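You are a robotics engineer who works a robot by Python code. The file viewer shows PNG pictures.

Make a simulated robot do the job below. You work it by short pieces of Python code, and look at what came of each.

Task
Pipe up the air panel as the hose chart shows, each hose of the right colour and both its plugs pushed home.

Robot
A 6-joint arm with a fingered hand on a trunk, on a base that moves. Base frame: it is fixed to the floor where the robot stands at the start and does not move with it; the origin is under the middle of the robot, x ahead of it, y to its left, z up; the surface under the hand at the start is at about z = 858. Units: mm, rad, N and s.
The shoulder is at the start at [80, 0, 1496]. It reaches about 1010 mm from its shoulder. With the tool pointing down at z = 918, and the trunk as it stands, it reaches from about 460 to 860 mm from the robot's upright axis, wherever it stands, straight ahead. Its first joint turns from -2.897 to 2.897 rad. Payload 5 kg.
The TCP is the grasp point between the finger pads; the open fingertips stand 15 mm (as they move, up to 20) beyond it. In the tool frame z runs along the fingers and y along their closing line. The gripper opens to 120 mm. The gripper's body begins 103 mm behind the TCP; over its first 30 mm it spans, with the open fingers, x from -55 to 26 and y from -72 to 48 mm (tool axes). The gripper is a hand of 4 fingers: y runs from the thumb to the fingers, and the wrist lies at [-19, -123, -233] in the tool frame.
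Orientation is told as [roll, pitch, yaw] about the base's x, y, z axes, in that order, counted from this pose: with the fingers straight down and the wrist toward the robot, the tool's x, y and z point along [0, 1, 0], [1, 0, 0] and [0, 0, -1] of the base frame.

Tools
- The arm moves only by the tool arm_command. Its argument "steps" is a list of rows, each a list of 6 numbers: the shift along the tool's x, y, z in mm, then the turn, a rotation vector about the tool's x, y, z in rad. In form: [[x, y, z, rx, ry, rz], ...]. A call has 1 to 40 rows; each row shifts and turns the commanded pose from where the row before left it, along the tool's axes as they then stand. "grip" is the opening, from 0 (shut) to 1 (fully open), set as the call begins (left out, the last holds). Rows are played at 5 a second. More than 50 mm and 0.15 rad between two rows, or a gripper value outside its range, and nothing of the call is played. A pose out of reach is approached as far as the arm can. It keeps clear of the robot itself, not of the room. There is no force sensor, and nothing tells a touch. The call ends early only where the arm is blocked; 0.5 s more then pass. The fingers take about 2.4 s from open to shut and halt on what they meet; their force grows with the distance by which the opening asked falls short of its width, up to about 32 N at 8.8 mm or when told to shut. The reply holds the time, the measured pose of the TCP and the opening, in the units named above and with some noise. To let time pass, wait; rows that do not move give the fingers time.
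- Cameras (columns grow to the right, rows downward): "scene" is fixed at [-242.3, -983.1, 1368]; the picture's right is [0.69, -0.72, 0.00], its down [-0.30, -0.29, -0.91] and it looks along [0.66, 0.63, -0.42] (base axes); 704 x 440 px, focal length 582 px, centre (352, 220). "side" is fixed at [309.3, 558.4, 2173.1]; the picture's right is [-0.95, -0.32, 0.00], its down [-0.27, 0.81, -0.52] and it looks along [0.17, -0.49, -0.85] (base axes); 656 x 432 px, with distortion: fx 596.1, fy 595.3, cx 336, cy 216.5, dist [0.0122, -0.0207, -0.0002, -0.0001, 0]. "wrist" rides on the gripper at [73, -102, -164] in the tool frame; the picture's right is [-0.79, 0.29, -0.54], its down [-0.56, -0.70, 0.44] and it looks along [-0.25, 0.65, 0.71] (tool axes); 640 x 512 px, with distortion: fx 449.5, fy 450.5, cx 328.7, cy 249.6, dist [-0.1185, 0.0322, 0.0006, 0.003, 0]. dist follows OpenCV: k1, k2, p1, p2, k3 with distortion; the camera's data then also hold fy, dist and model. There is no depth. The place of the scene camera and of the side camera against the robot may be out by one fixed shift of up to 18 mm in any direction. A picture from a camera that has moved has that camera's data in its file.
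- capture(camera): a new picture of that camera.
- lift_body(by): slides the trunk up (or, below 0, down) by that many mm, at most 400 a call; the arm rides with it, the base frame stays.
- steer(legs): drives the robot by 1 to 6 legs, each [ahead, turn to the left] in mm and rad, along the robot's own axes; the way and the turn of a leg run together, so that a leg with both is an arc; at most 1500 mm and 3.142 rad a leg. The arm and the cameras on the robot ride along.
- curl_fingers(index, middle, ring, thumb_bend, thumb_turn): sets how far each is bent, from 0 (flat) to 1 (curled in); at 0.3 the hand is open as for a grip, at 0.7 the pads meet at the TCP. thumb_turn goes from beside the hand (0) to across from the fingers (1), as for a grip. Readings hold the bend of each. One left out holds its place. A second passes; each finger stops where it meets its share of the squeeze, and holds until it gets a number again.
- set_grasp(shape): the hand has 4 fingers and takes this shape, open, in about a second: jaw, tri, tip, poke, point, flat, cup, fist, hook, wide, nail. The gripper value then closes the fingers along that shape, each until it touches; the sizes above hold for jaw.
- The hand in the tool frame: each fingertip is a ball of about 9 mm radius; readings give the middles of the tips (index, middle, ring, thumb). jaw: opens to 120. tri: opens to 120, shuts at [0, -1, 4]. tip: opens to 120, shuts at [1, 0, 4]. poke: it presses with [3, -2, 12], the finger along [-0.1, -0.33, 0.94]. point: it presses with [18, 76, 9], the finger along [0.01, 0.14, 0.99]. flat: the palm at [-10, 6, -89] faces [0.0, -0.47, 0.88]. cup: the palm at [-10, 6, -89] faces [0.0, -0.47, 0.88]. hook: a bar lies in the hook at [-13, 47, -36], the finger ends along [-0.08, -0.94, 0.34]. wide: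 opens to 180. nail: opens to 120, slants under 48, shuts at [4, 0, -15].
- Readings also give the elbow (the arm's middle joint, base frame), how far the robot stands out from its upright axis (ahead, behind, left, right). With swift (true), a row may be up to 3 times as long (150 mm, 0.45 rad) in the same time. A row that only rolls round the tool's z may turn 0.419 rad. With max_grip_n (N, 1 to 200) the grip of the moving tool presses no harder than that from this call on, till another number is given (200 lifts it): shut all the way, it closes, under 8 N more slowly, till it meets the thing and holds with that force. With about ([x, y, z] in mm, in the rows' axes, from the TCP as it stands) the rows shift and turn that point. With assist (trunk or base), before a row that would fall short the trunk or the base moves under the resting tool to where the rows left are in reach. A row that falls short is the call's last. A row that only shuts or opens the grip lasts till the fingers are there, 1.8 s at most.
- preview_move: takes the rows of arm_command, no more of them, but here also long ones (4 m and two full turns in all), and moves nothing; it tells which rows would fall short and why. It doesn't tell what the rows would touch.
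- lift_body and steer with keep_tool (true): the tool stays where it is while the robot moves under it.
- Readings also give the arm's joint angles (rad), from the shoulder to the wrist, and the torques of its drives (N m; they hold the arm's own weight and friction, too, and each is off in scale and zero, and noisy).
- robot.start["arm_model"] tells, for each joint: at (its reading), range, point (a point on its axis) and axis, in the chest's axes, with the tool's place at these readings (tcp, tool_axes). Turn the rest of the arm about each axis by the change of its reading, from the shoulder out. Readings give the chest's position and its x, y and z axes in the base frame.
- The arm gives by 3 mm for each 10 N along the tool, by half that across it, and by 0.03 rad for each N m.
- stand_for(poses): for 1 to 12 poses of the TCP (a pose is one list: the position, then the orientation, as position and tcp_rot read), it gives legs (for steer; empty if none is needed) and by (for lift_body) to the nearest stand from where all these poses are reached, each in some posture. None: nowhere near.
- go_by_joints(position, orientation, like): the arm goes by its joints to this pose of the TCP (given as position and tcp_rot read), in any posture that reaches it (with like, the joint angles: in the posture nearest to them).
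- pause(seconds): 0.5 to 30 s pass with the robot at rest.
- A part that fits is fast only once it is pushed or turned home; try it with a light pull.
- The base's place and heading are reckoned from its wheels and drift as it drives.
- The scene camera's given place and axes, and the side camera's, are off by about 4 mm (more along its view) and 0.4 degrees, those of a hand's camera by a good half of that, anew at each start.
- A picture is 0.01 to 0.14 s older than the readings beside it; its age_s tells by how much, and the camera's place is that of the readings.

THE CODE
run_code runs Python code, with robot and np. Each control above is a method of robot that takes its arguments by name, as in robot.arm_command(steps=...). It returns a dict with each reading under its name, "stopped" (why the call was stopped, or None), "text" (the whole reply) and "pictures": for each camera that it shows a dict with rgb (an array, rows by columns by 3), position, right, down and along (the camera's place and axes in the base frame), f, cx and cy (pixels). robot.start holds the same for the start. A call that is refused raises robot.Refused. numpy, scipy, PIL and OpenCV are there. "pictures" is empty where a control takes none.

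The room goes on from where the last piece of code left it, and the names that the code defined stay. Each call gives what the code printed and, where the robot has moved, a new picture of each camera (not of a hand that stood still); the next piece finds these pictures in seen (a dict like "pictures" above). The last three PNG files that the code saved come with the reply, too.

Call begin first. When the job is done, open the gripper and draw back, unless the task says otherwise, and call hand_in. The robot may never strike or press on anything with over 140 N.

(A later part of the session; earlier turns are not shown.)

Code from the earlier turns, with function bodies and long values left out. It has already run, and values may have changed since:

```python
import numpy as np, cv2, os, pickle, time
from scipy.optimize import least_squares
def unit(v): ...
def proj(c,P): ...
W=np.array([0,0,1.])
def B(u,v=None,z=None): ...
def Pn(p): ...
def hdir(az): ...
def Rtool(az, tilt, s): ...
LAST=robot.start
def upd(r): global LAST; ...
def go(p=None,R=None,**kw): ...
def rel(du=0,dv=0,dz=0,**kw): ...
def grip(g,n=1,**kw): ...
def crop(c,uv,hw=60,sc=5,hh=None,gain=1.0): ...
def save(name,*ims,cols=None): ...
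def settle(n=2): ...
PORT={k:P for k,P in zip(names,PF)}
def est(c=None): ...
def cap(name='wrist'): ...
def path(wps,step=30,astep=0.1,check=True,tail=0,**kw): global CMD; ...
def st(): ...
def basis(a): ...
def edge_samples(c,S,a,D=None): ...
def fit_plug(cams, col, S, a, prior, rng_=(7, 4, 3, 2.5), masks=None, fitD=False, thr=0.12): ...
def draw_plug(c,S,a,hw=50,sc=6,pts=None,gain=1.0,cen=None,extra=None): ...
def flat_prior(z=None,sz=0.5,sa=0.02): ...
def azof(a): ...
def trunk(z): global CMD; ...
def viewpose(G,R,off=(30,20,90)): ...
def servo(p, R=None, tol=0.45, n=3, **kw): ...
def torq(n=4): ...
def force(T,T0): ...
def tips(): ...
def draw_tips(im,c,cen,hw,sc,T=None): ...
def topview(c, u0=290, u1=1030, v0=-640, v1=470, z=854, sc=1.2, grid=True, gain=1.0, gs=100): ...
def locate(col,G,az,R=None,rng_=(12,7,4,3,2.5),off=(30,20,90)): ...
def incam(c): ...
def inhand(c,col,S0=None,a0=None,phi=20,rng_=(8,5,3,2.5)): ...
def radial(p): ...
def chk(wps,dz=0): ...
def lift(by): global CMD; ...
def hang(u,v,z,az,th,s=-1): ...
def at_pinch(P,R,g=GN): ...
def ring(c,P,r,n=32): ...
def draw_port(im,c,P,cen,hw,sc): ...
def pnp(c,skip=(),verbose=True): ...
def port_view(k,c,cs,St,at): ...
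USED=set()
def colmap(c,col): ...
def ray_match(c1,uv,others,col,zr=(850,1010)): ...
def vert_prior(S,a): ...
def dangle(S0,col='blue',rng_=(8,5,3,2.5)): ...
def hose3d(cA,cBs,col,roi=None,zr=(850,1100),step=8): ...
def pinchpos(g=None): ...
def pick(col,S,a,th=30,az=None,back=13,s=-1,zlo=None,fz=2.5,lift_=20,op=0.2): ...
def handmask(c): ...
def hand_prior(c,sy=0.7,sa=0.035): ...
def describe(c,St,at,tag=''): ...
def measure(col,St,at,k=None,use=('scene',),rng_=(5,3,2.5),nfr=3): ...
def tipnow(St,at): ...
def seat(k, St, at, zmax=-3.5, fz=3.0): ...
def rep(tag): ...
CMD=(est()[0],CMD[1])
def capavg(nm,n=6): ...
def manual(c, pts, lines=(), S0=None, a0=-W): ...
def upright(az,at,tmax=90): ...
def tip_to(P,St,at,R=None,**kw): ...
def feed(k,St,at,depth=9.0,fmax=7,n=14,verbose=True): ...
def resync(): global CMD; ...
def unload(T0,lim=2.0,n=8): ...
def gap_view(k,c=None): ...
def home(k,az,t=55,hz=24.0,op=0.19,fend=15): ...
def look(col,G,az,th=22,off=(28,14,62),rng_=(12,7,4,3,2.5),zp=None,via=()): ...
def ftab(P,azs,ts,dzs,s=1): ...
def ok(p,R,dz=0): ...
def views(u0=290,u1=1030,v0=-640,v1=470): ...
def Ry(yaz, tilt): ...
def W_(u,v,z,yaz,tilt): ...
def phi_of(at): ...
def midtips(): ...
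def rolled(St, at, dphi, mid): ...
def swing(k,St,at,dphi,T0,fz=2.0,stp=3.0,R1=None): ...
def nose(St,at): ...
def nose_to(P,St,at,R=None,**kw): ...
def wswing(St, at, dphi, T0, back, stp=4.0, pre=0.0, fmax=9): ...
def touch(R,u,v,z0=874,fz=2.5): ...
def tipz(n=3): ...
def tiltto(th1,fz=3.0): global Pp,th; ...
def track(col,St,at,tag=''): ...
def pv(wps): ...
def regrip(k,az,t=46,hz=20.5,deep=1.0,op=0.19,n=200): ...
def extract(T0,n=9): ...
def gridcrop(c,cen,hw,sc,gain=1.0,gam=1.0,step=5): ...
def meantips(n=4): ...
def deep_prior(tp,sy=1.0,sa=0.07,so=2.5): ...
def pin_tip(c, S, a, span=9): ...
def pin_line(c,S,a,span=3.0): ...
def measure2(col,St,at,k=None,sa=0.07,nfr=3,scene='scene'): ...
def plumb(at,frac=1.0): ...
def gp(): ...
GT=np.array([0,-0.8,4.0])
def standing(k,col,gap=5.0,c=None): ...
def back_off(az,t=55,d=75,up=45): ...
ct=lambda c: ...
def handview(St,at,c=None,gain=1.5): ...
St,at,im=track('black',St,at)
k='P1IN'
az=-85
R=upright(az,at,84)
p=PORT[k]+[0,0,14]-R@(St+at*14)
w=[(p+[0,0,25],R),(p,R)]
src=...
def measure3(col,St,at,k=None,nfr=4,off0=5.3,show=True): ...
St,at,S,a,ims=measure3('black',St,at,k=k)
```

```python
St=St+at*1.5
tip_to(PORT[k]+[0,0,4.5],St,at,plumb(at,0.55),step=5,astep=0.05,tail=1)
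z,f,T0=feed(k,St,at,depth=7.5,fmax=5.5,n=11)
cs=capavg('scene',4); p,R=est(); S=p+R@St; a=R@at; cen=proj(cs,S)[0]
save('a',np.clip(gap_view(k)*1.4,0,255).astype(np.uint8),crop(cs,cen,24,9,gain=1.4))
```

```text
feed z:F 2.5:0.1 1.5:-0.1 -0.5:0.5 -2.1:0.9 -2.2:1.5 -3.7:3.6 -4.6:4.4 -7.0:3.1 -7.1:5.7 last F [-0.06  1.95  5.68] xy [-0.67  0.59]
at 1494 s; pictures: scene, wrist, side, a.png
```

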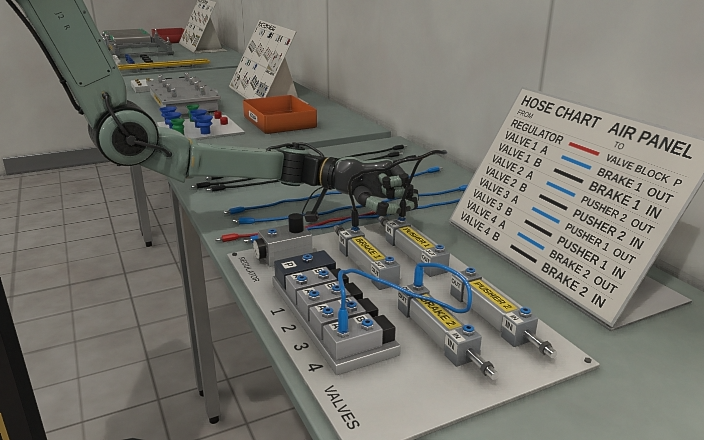

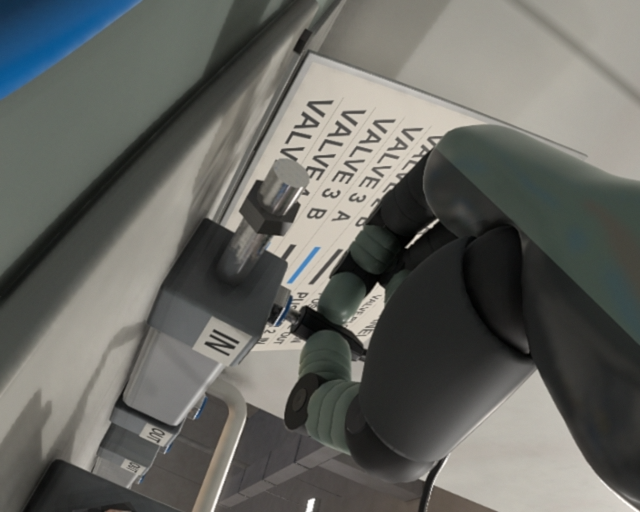

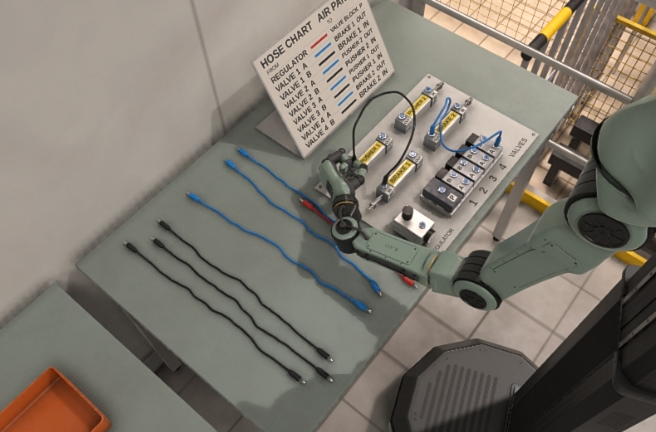

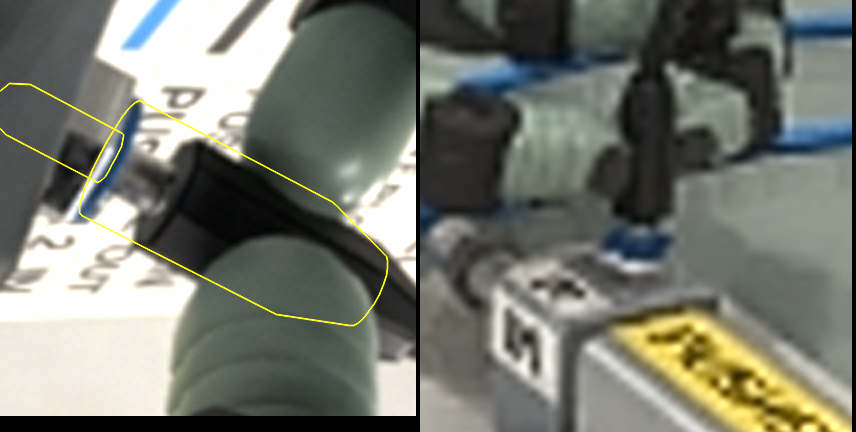

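```python
src='''
def handview(St,at,c=None,gain=1.5,pts=None):
    c=c or cap(); return draw_plug(incam(c),St,at,44,4,pts,cen=(300,338),gain=gain)
def grip3(k,col,az,t=55,gap=6.3,n=8,frm=True):
    # three fingers, already open at 0.2, round a plug that stands in port k
    R=Rtool(az,t,1); P=PORT[k]+[0,0,gap+12.5]
    if frm: go(P-hdir(az)*40+[0,0,16]-R@GT,R,step=15,astep=0.09)
    go(P-hdir(az)*12+[0,0,2]-R@GT,R,step=8); servo(P-R@GT,R,step=5)
    S,a,im=standing(k,col,gap); g=S[2]-PORT[k][2]
    assert 2.5<g<10,'gap'
    if abs(g-gap)>0.9: rel(dz=g-gap,check=False,tail=1)
    T0=torq(4); grip(0,max_grip_n=n); settle(2)
    c=pnp(cap(),skip=(k,),verbose=False); p,R=c['est']; St,at=R.T@(PORT[k]+[0,0,g]-p),R.T@(-W)
    print('grip3 w',LAST['gripper_width'],LAST['fingertips'],'St',St)
    return St,at,T0,[im,handview(St,at,c)]
def to_tri(k,col,az,T0,az2=None,t=55):
    unload(T0); grip(0.2,max_grip_n=200); settle(1); back_off(az)
    upd(robot.set_grasp(shape='tri')); grip(0.2,max_grip_n=200)
    return grip3(k,col,az if az2 is None else az2,t)
def pullout(T0):
    f=extract(T0,6); assert f[2]>-5,'held'
    rel(dz=14,step=7,check=False); resync()
def measure_t(col,St,at,k=None,nfr=4,s0=1.0,sa=0.06):
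    c=pnp(cap(),verbose=False); p,R=c['est']; S,a=p+R@St,R@at; S1=S+a*14; G0=S-a*12.5
    cs=capavg('scene',nfr); L,nn,ql,o=pin_line(cs,S,a,3.0); L2,n2,q2,o2=pin_line(c,S,a,7.0); e1,e2=basis(a)
    def un(x): a_=unit(a+e1*x[2]+e2*x[3]); return G0+e1*x[0]+e2*x[1]+a_*12.5,a_
    def res(x):
        S_,a_=un(x); return np.r_[(proj(cs,S_+a_*8)[0]-L)@nn*(ql>9)/0.35,(proj(c,S_+a_*8)[0]-L2)@n2*(q2>5)/1.0,x[:2]/s0,x[2:]/sa]
    s=least_squares(res,np.zeros(4)); S,a=un(s.x); St,at=R.T@(S-p),R.T@a
    print('mt scene q%.0f(%.1f) wrist q%.0f(%.1f)'%(ql,o,q2,o2),'moved',Pn(S+a*14-S1),LAST['fingertips'][0],LAST['fingertips'][1],LAST['fingertips'][3])
    cen=proj(c,S+a*3)[0]; ims=[draw_plug(c,S,a,48,4,[L2],cen=cen,gain=1.4)]
    if k: draw_port(ims[0],c,PORT[k],cen,48,4); print('   tip-port',Pn(S+a*14-PORT[k]),'axis',Pn(a))
    cen=proj(cs,S)[0]; im=draw_plug(cs,S,a,24,8,[L],cen=cen,gain=1.4)
    if k: draw_port(im,cs,PORT[k],cen,24,8)
    return St,at,S,a,ims+[im,crop(cs,cen,24,8,gain=1.4)]
'''
open('lib32.py','w').write(src); exec(src)
St,at,T0,ims=to_tri(k,'black',az,T0)
pullout(T0); ims.append(handview(St,at)); save('a',*ims)
for az_ in (-120,-105,-90,-75,-60): print(az_,ok(*at_pinch(PORT['B2IN']+[0,0,18],Rtool(az_,55,1),GT)),ok(*at_pinch(PORT['4B']+[0,0,18],Rtool(az_,55,1),GT)))
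```

```text
standing P1IN gap 7.2 lean [0.02 0.02] n 66 rms 0.62
grip3 w 7.2 [[10.5, 10.8, 4.3], [-11.1, 11.7, 6.1], [-33.4, -6.6, -75.6], [0.1, -14.8, 4.6]] St [ 9.38 -1.11 10.29]
out 0.8:-2.5 2.2:-4.2 5.4:0.3 7.0:-0.7 8.7:-1.1 10.6:-0.0
-120 1.00 0.97
-105 1.19 0.86
-90 1.25 0.82
-75 1.23 0.83
-60 0.76 0.73
at 1523 s; pictures: scene, wrist, side, a.png
```

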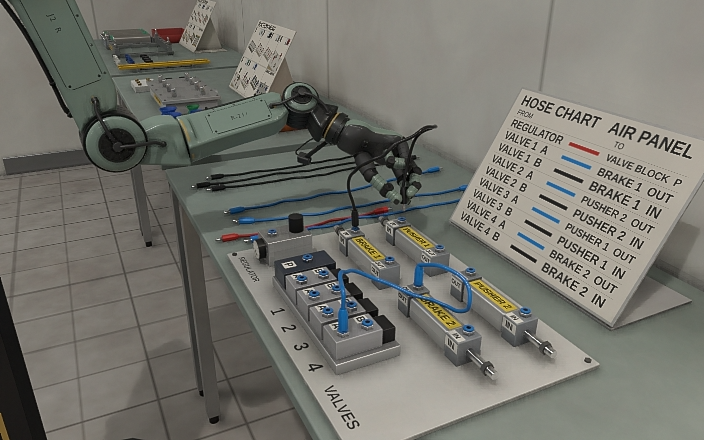

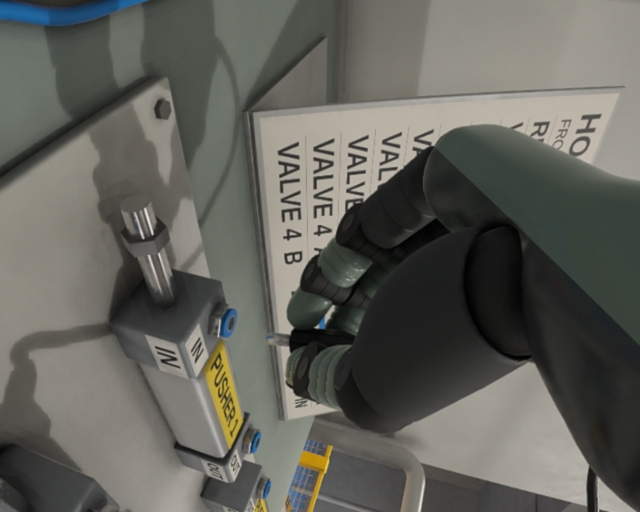

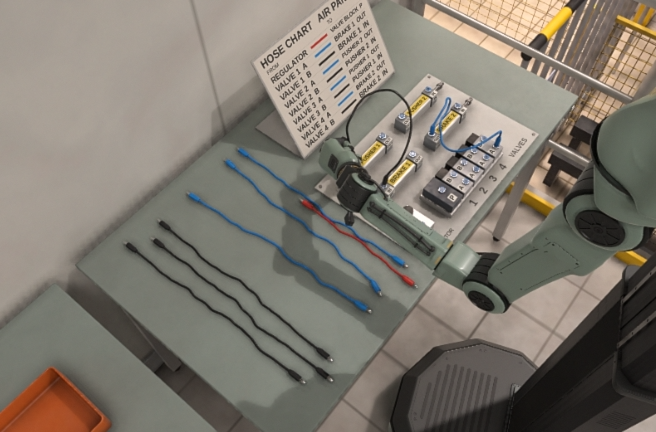

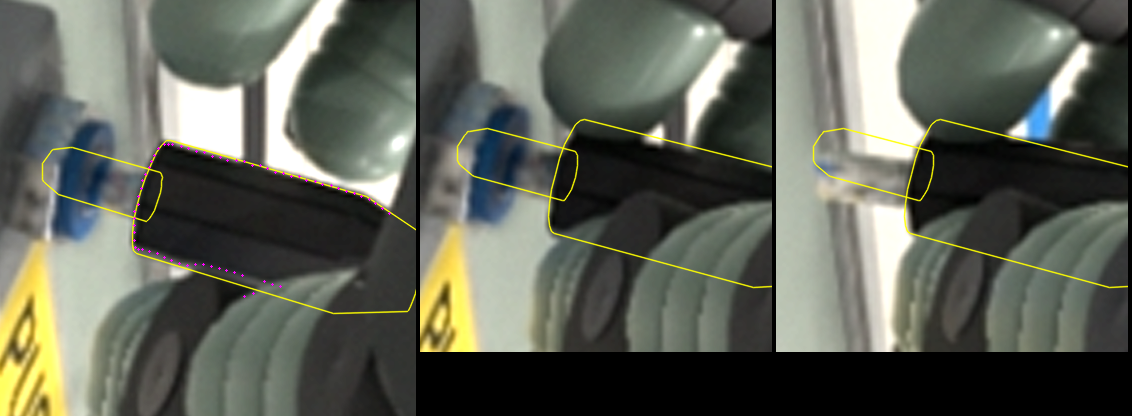

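```python
k='B2IN'; az=-90; R=Rtool(az,55,1); TP=lambda P,R:(np.array(P)-R@(St+at*14),R)
w=[TP(B(640,-140,1090),R),TP(B(600,-330,1080),R),TP(B(550,-490,1000),R),TP(PORT[k]+[0,0,20],R)]
chk(w); path(w,step=20,astep=0.08,tail=2)
St,at,S,a,ims=measure_t('black',St,at,k=k,sa=0.1); save('a',*ims)
```

```text
sim err 0.0 margin 0.61 jump 0.07 [ 1.1   0.25  1.44 -0.11 -0.61 -1.05]
mt scene q18(-2.1) wrist q3(-1.1) moved [ 2.52 -2.13  0.16] [10.5, 9.6, 3.9] [-11.3, 11.0, 3.9] [0.6, -12.5, 2.7]
   tip-port [ 2.79 -1.15 17.15] axis [ 0.08 -0.07 -0.99]
at 1533 s; pictures: scene, wrist, side, a.png
```

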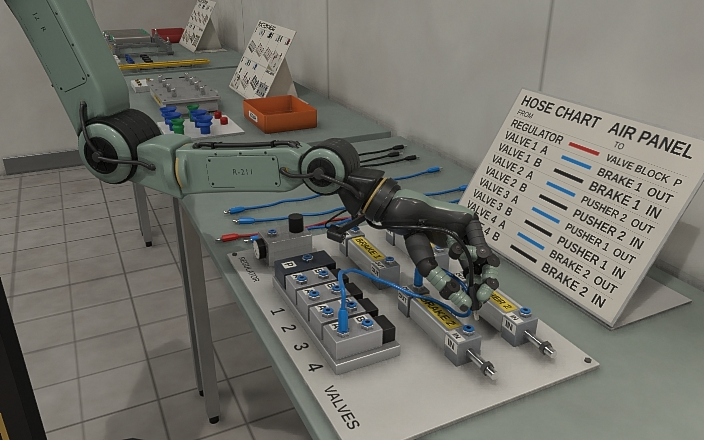

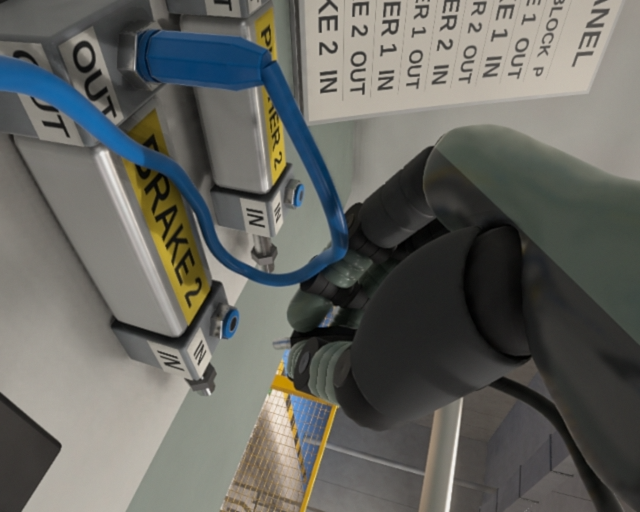

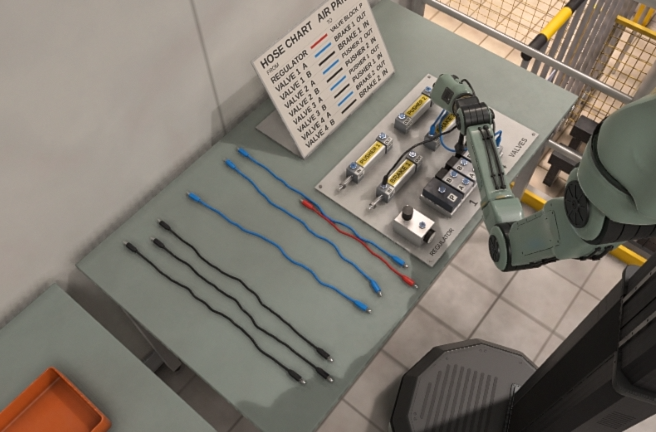

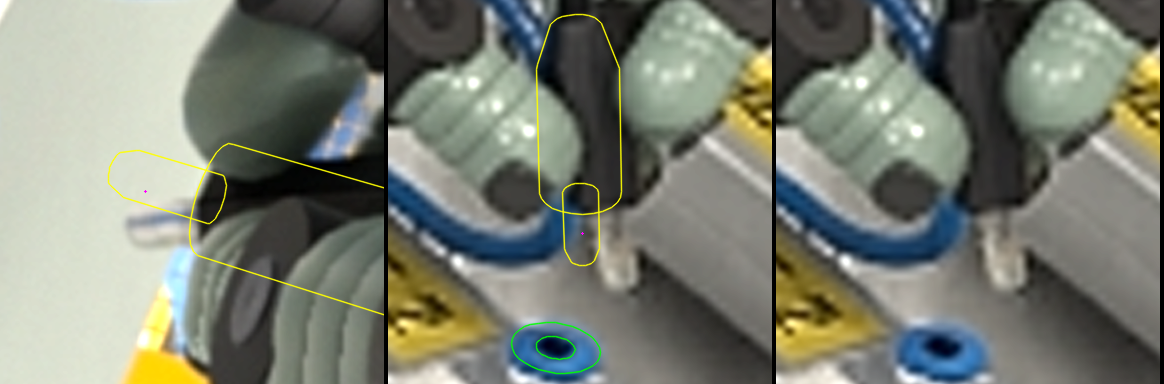

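```python
c=pnp(capavg('wrist',2)); cs=capavg('scene',5); print(LAST['time'],settle(1)['fingertips'])
save('a',gridcrop(cs,(472,304),26,13,1.5,0.7),gridcrop(c,(305,340),50,7,1.3,0.7,10)); save('b',crop(cs,(420,255),100,5,hh=80,gain=1.4))
```

```text
pnp ['B2IN'] shift [ 0.21  0.26 -0.34] res 0.02
1533.2 [[10.5, 9.6, 3.9], [-11.3, 11.0, 3.9], [-33.4, -5.5, -77.7], [0.6, -12.5, 2.7]]
at 1534 s; pictures: scene, wrist, side, a.png, b.png
```

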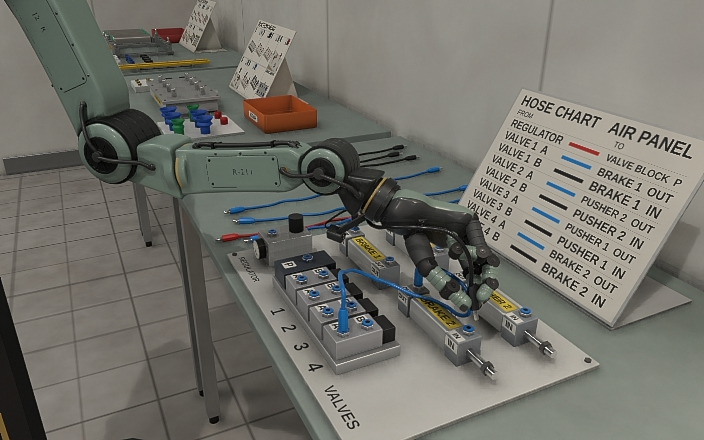

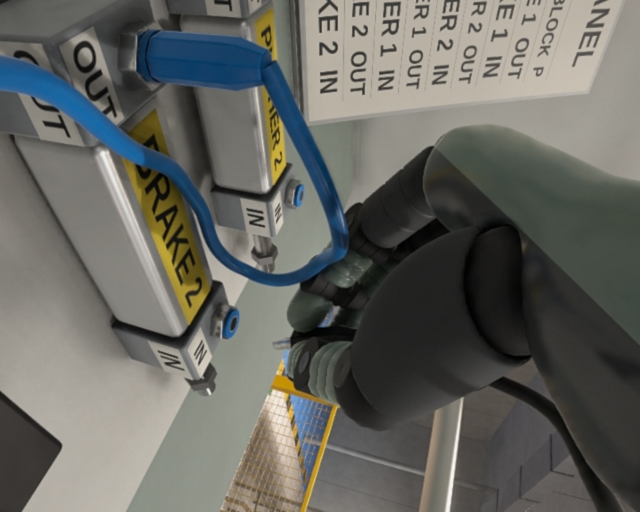

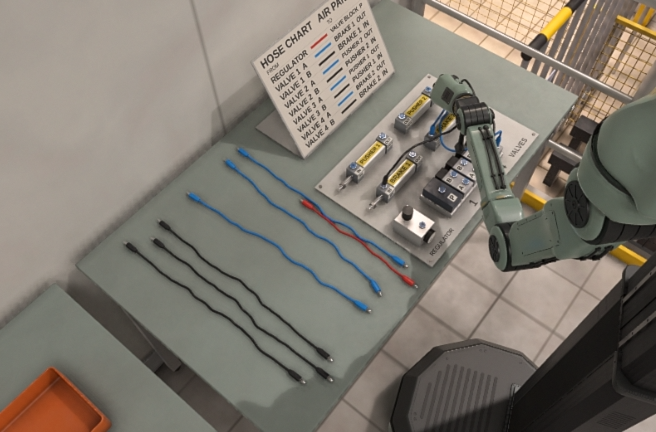

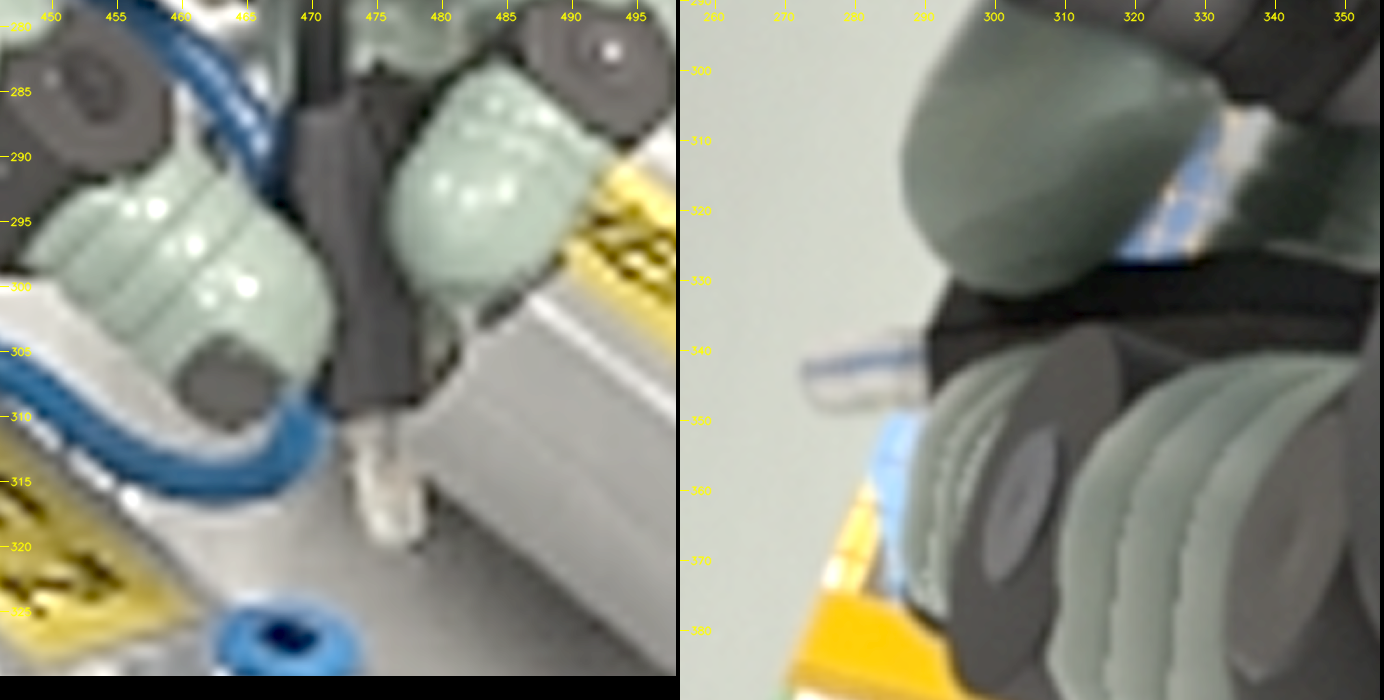

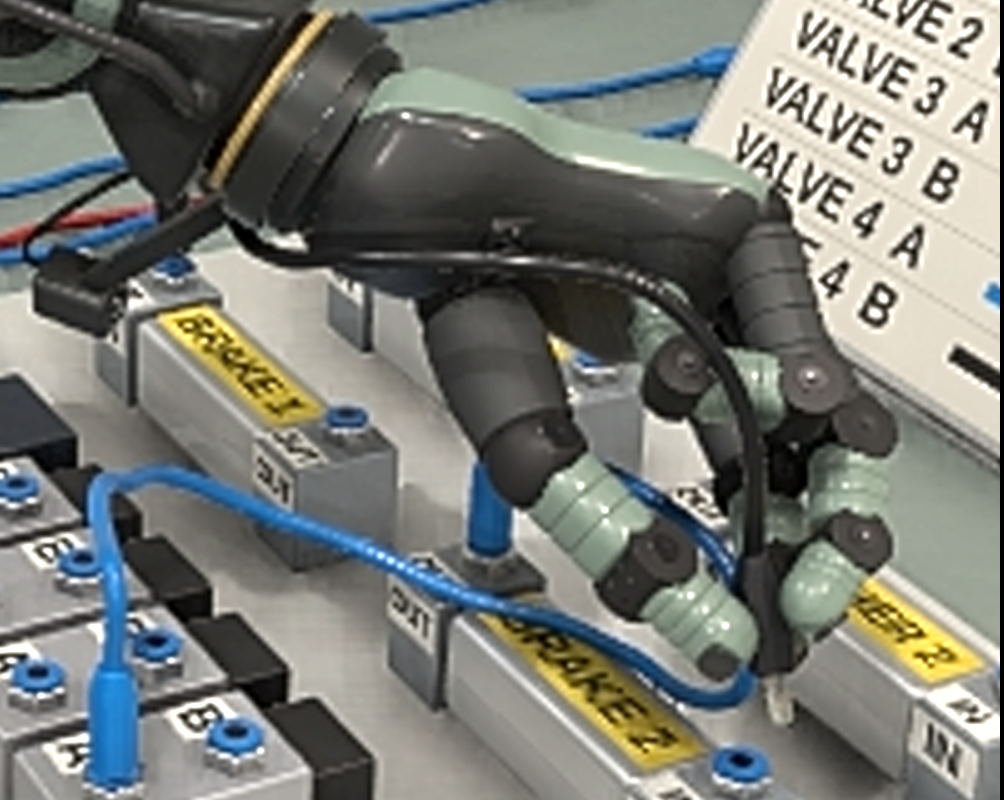

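```python
St,at,S,a=manual(c,[(c,15,(272,344.5)),(cs,15,(476.6,320.2)),(cs,0,(474.9,307.6))],[(c,(289,343.2)),(c,(335,340)),(cs,(471.6,286))],S0=PORT[k]+[0,0,33])
print(Pn(S+a*14-PORT[k]),Pn(a))
i0=draw_plug(cs,S,a,24,8,gain=1.4); i1=draw_plug(c,S,a,48,4,gain=1.4)
R=plumb(at); print(chk([TP(PORT[k]+[0,0,10],R)]))
tip_to(PORT[k]+[0,0,10],St,at,R,step=6,astep=0.08,tail=1)
St,at,S,a,ims=measure_t('black',St,at,k=k,sa=0.1); save('a',i0,i1,*ims)
```

```text
res [ 0.5 -0.2 -0.6 -0.1 -0.3  1.4 -0.   0.  -0.1]
manual S [ 4.37  1.08 15.29] phi 60.6 yaw -4.2 grip 9.6 off [-5.95  2.34  3.55] w 8.3
[  1.48 -11.94  19.58] [-0.07 -0.43 -0.9 ]
sim err 0.0 margin 1.05 jump 0.09 [ 1.23  0.38  1.39  0.3  -0.95 -1.1 ]
True
mt scene q28(-1.0) wrist q33(0.6) moved [ 1.2  -1.03  0.03] [10.5, 9.6, 3.9] [-11.3, 11.0, 3.9] [0.6, -12.5, 2.7]
   tip-port [ 0.6  -0.47 10.88] axis [ 0.04 -0.03 -1.  ]
at 1535 s; pictures: scene, wrist, side, a.png
```

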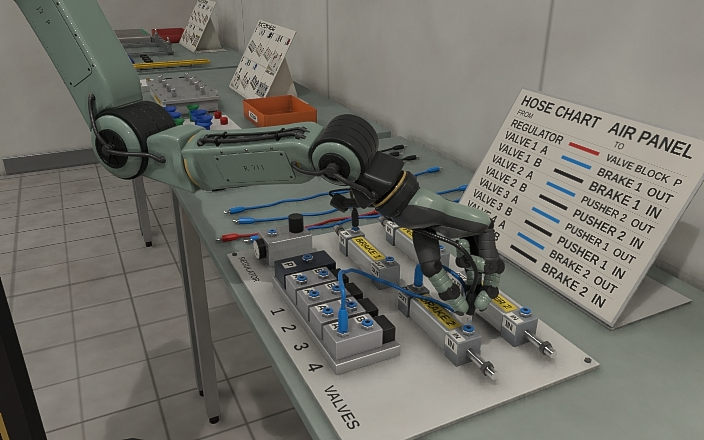

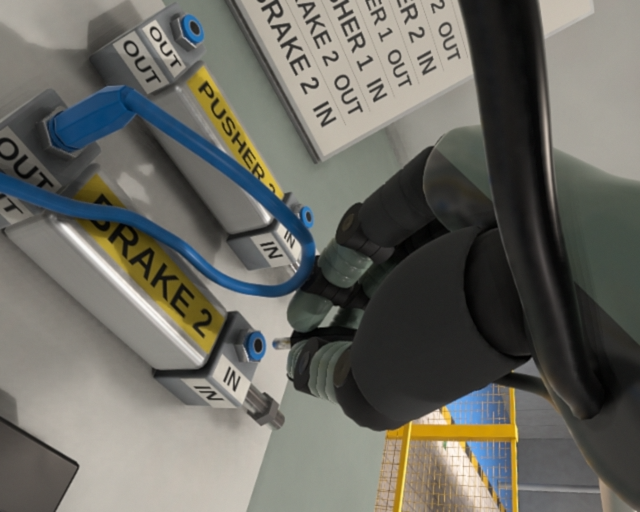

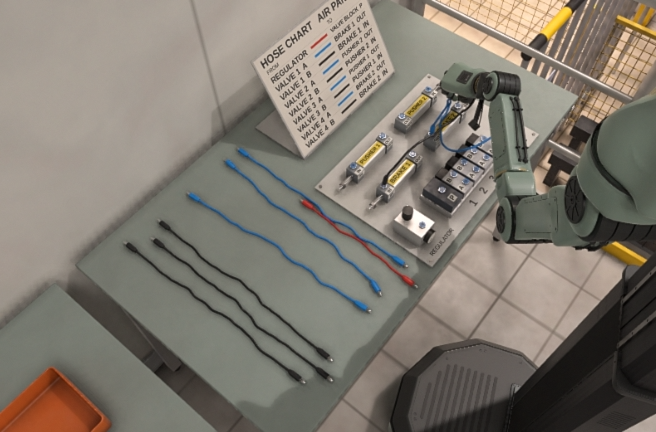

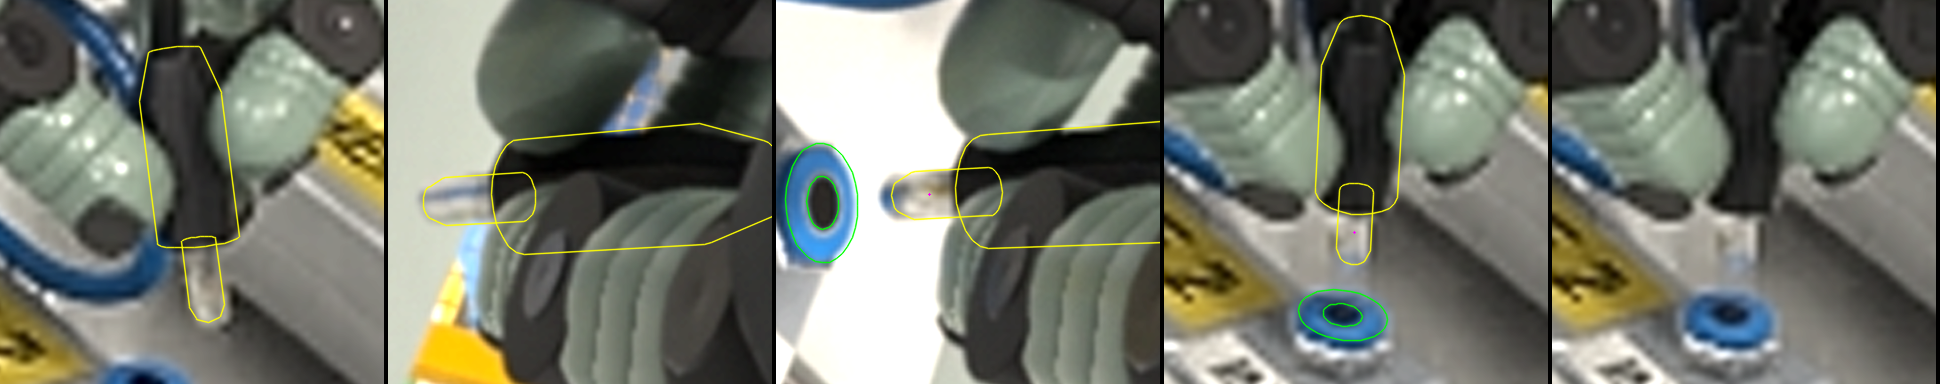

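```python
src='''
def push(T0,fend=15,dmax=11,n=18,stp=1.4):
    z0=est()[0][2]; log=[]; fp=0; click=False
    for i in range(n):
        rel(dz=-stp,check=False); f=force(torq(3),T0); d=z0-est()[0][2]; log.append('%.1f:%.1f'%(d,f[2]))
        if f[2]<fp-1 and fp>7: click=True
        fp=max(fp,f[2])
        if (d>5.0 and f[2]>fend) or f[2]>fend+7 or d>dmax: break
    print('push travel:F',' '.join(log),'click' if click else '','F',f); return f
def pulltest(T0,lim=-5.5):
    unload(T0,3); z1=est()[0][2]
    for i in range(8):
        rel(dz=1.4,check=False); f=force(torq(3),T0)
        if f[2]<lim or est()[0][2]-z1>3.5: break
    print('pull F %.1f rise %.1f'%(f[2],est()[0][2]-z1)); return f
'''
open('lib33.py','w').write(src); exec(src)
tip_to(PORT[k]+[0,0,4.5]+B(0.3,-0.3,0),St,at,step=5,tail=1)
z,f,T0=feed(k,St,at,depth=7.5,fmax=6,n=11); ims=[np.clip(gap_view(k)*1.4,0,255).astype(np.uint8)]
if z<-6:
    grip(0,max_grip_n=14); settle(1); push(T0); ims.append(np.clip(gap_view(k)*1.4,0,255).astype(np.uint8))
    cs=capavg('scene',3); ims.append(draw_plug(cs,PORT[k],-W,24,8,gain=1.4)); unload(T0); print(LAST['fingertips'])
save('a',*ims)
```

```text
feed z:F 2.5:2.2 0.9:1.9 0.6:0.2 -1.3:-0.5 -2.1:1.5 -4.2:4.7 -4.0:3.8 -5.8:3.3 -7.9:3.5 last F [ 1.13 -1.27  3.54] xy [0.73 0.15]
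push travel:F -0.3:4.9 1.0:7.6 1.0:8.1 1.6:10.7 1.6:11.1 3.3:12.4 7.0:10.2 7.6:9.0 8.2:11.3 8.2:12.3 8.4:13.9 8.6:16.4 click F [-0.54  1.2  16.36]
[[10.4, 8.8, 4.4], [-10.3, 10.8, 5.0], [-33.1, -4.3, -76.3], [0.5, -11.7, 2.3]]
at 1571 s; pictures: scene, wrist, side, a.png
```

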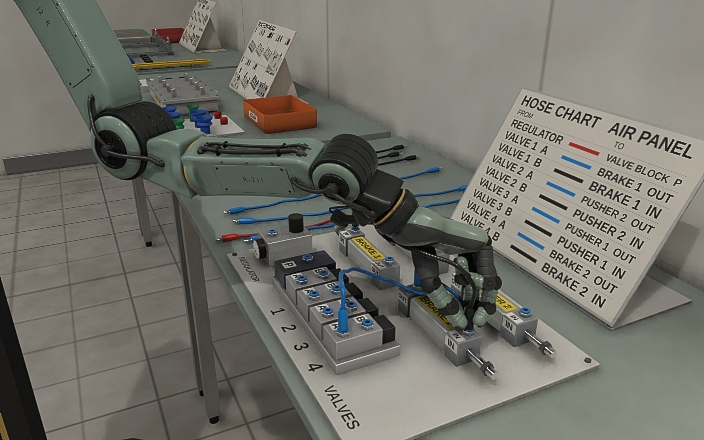

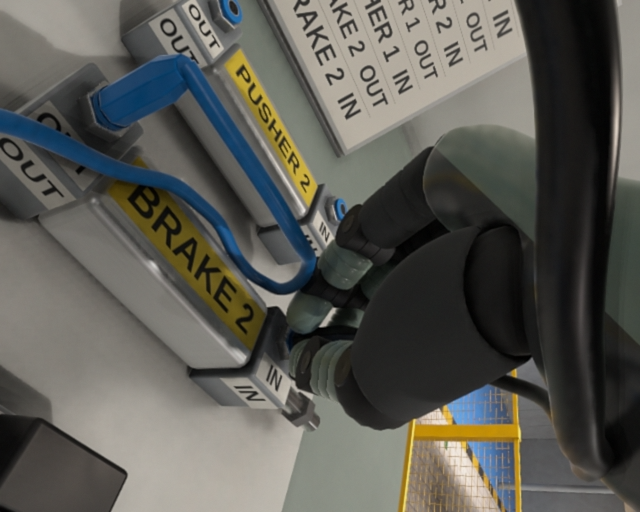

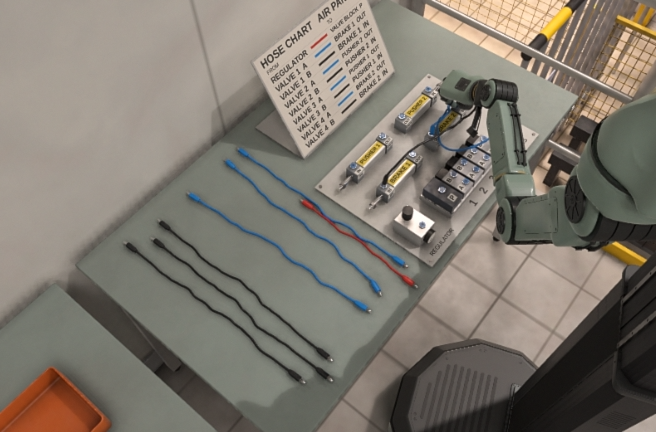

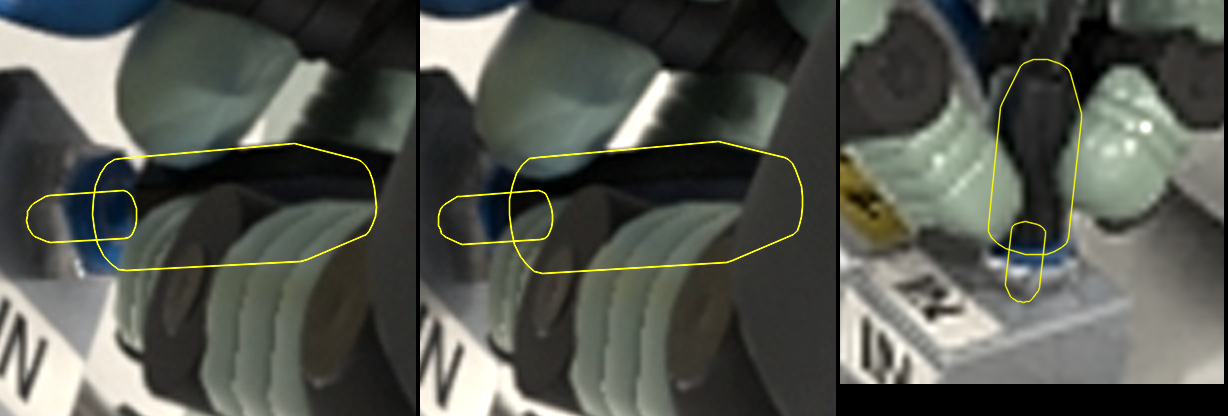

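```python
f=pulltest(T0); unload(T0); grip(0.22,max_grip_n=200); settle(1); resync()
ims=[np.clip(gap_view(k)*1.4,0,255).astype(np.uint8)]
zt=CMD[1][:,2]
go(CMD[0]-zt*30,step=8,check=False,tail=1); ims.append(np.clip(gap_view(k)*1.4,0,255).astype(np.uint8))
go(CMD[0]-zt*50+B(15,15,0),step=12,tail=1)
cs=capavg('scene',3); ims.append(draw_plug(cs,PORT[k],-W,24,8,gain=1.4)); save('a',*ims)
if f[2]<-4.5: USED.add(k)
```

```text
pull F -8.6 rise 1.5
at 1584 s; pictures: scene, wrist, side, a.png
```

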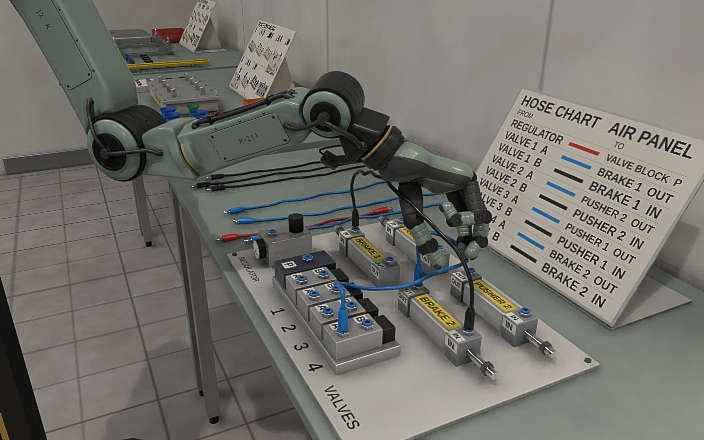

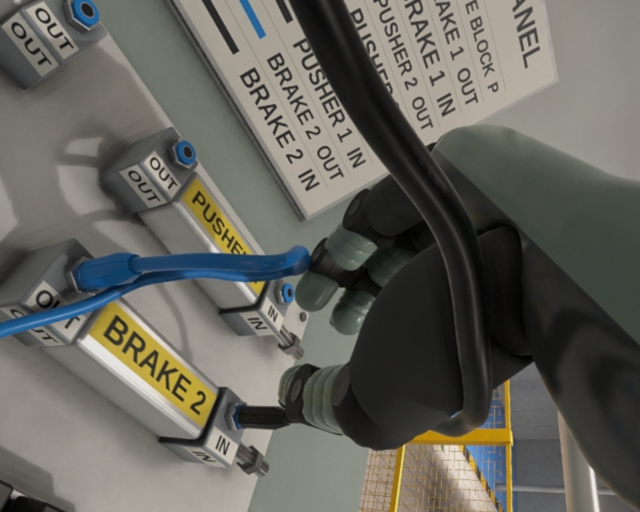

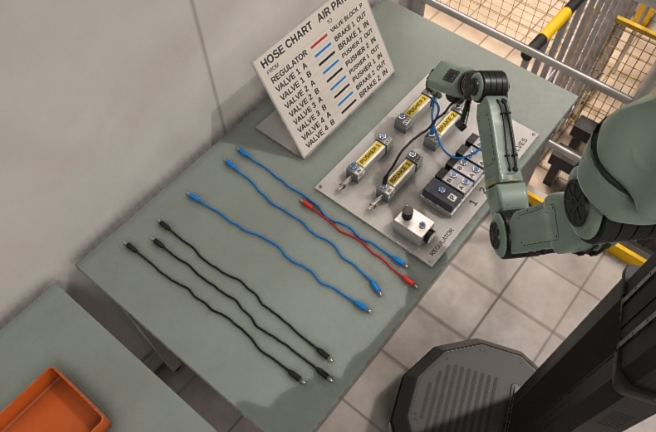

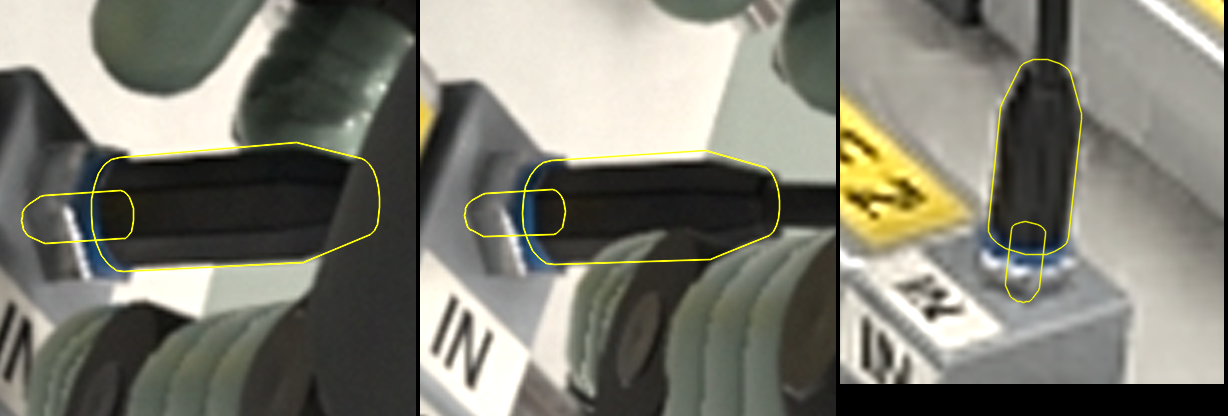

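```python
rel(du=45,dv=-15,dz=15,step=10); rel(du=35,dv=0,dz=70,step=15,tail=2)
```

```text
at 1588 s; pictures: scene, wrist, side
```

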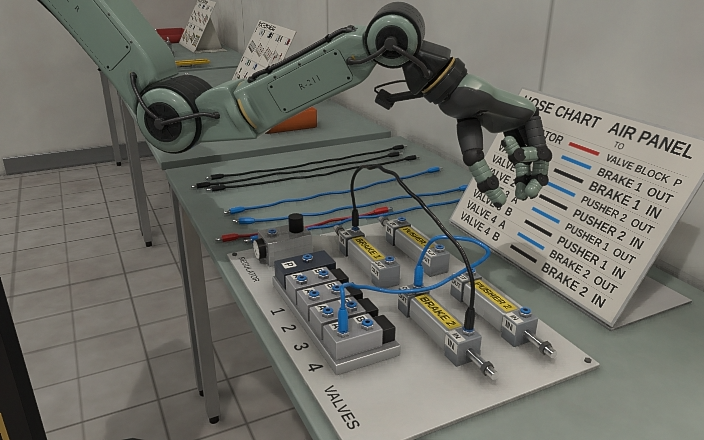

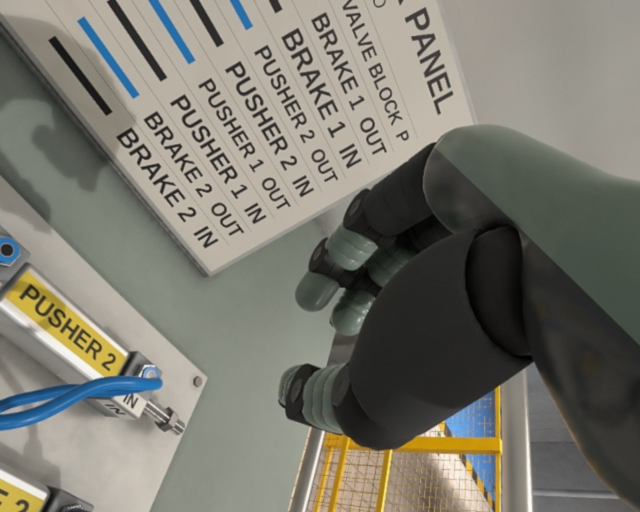

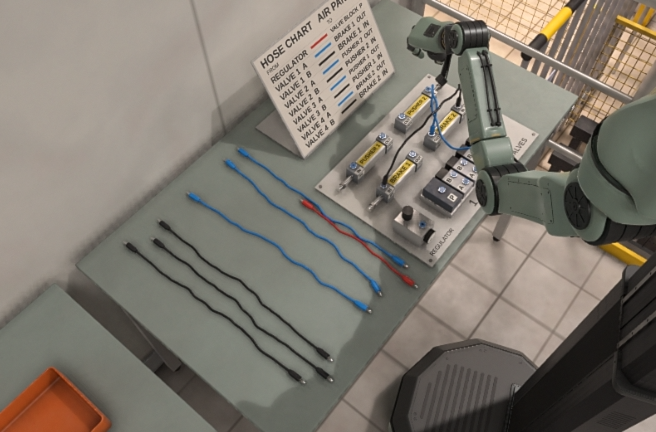

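```python
k='B1IN'; az=-95; t=33
R=Rtool(az,t,1); grip(0.2)
w=[(B(620,-300,1150),Rtool(-90,33,1)),(B(560,-50,1120),R),(PORT[k]-hdir(az)*50+[0,0,50],R)]
chk(w); path(w,step=25)
St,at,T0,ims=grip3(k,'black',az,t=t,gap=6.8)
pullout(T0); ims.append(handview(St,at)); save('a',*ims)
```

```text
sim err 0.0 margin 0.25 jump 0.09 [ 0.33 -0.01  1.95 -0.54 -1.3  -0.12]
standing B1IN gap 7.3 lean [0.09 0.05] n 60 rms 0.53
grip3 w 4.4 [[11.3, 7.1, 4.9], [-11.5, 6.7, 5.2], [-32.8, -7.5, -73.9], [-0.1, -18.9, 3.5]] St [ 6.27 -1.39 14.86]
out 1.2:-0.3 2.0:-3.7 3.4:-4.8 6.9:0.8 8.0:0.7 10.8:0.7
at 1611 s; pictures: scene, wrist, side, a.png
```

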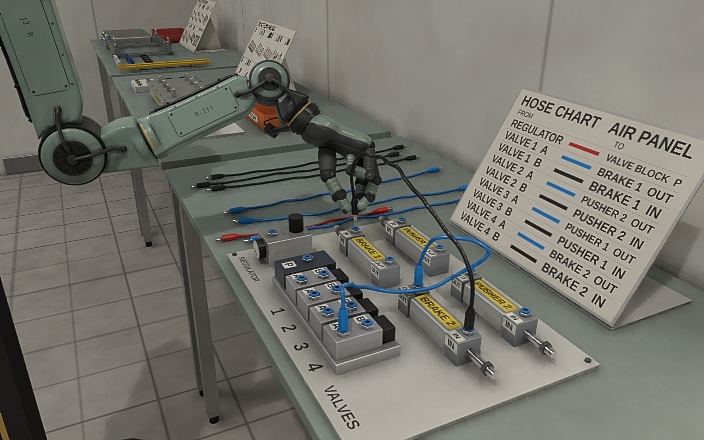

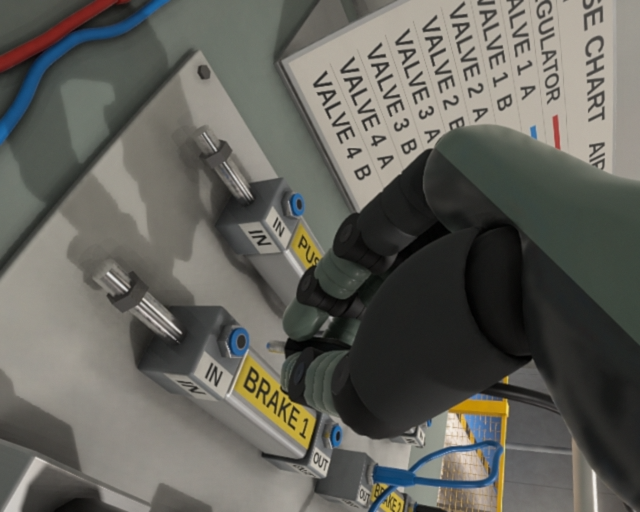

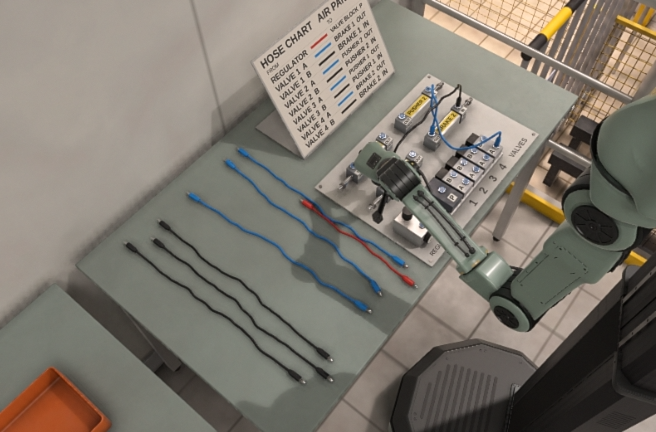

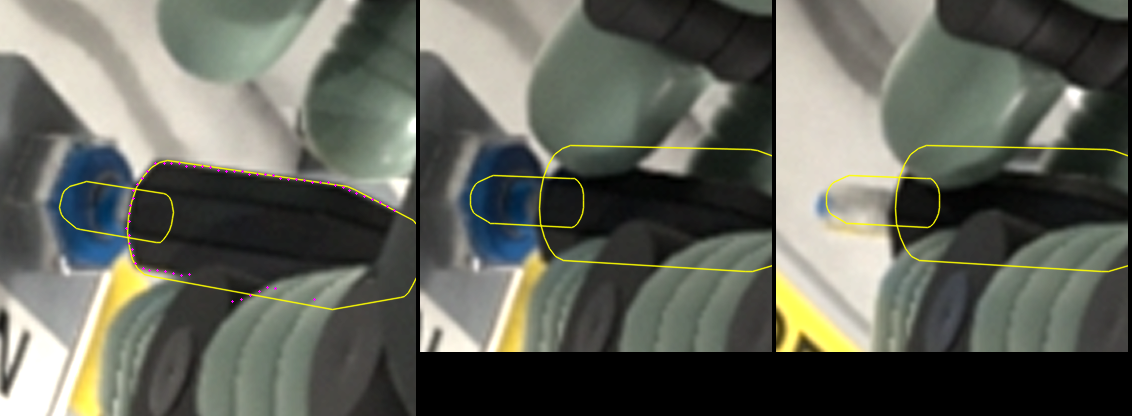

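```python
srcx=open('lib32.py').read().replace("St,at=R.T@(PORT[k]+[0,0,g]-p),R.T@(-W)","St,at=R.T@(S-p),R.T@a").replace("P=PORT[k]+[0,0,gap+12.5]\n    if frm","P=PORT[k]+[0,0,gap+12.5]\n    if frm").replace("if abs(g-gap)>0.9: rel(dz=g-gap,check=False,tail=1)","e=(S-a*12.5)-P\n    if np.linalg.norm(e)>0.9: go(CMD[0]+e,check=False,tail=1)")
open('lib34.py','w').write(srcx); exec(srcx)
Rg=Rtool(-95,33,1); at=Rg.T@unit(B(0.09,0.05,-1)); St=St+Rg.T@B(-0.9,-0.5,0)
k='4B'; az=-125; R=Rtool(az,33,1)
w=[TP(B(530,-170,1010),Rtool(-100,33,1)),TP(B(450,-340,1040),R),TP(B(420,-440,1020),R),TP(PORT[k]+B(0,-8,55),R)]
chk(w); path(w,step=20,astep=0.08)
tip_to(PORT[k]+[0,0,22],St,at,plumb(at),step=10,tail=2)
St,at,S,a,ims=measure_t('black',St,at,k=k,sa=0.1,s0=1.5); save('a',*ims)
```

```text
sim err 0.0 margin 0.42 jump 0.06 [ 1.1   0.18  1.86 -0.37 -1.28 -0.38]
mt scene q56(0.2) wrist q31(-1.9) moved [-1.06 -1.06  0.02] [10.9, 5.0, 3.0] [-12.0, 6.4, 5.6] [1.9, -17.9, 2.7]
   tip-port [-0.27 -0.56 23.49] axis [-0.02 -0.03 -1.  ]
at 1618 s; pictures: scene, wrist, side, a.png
```

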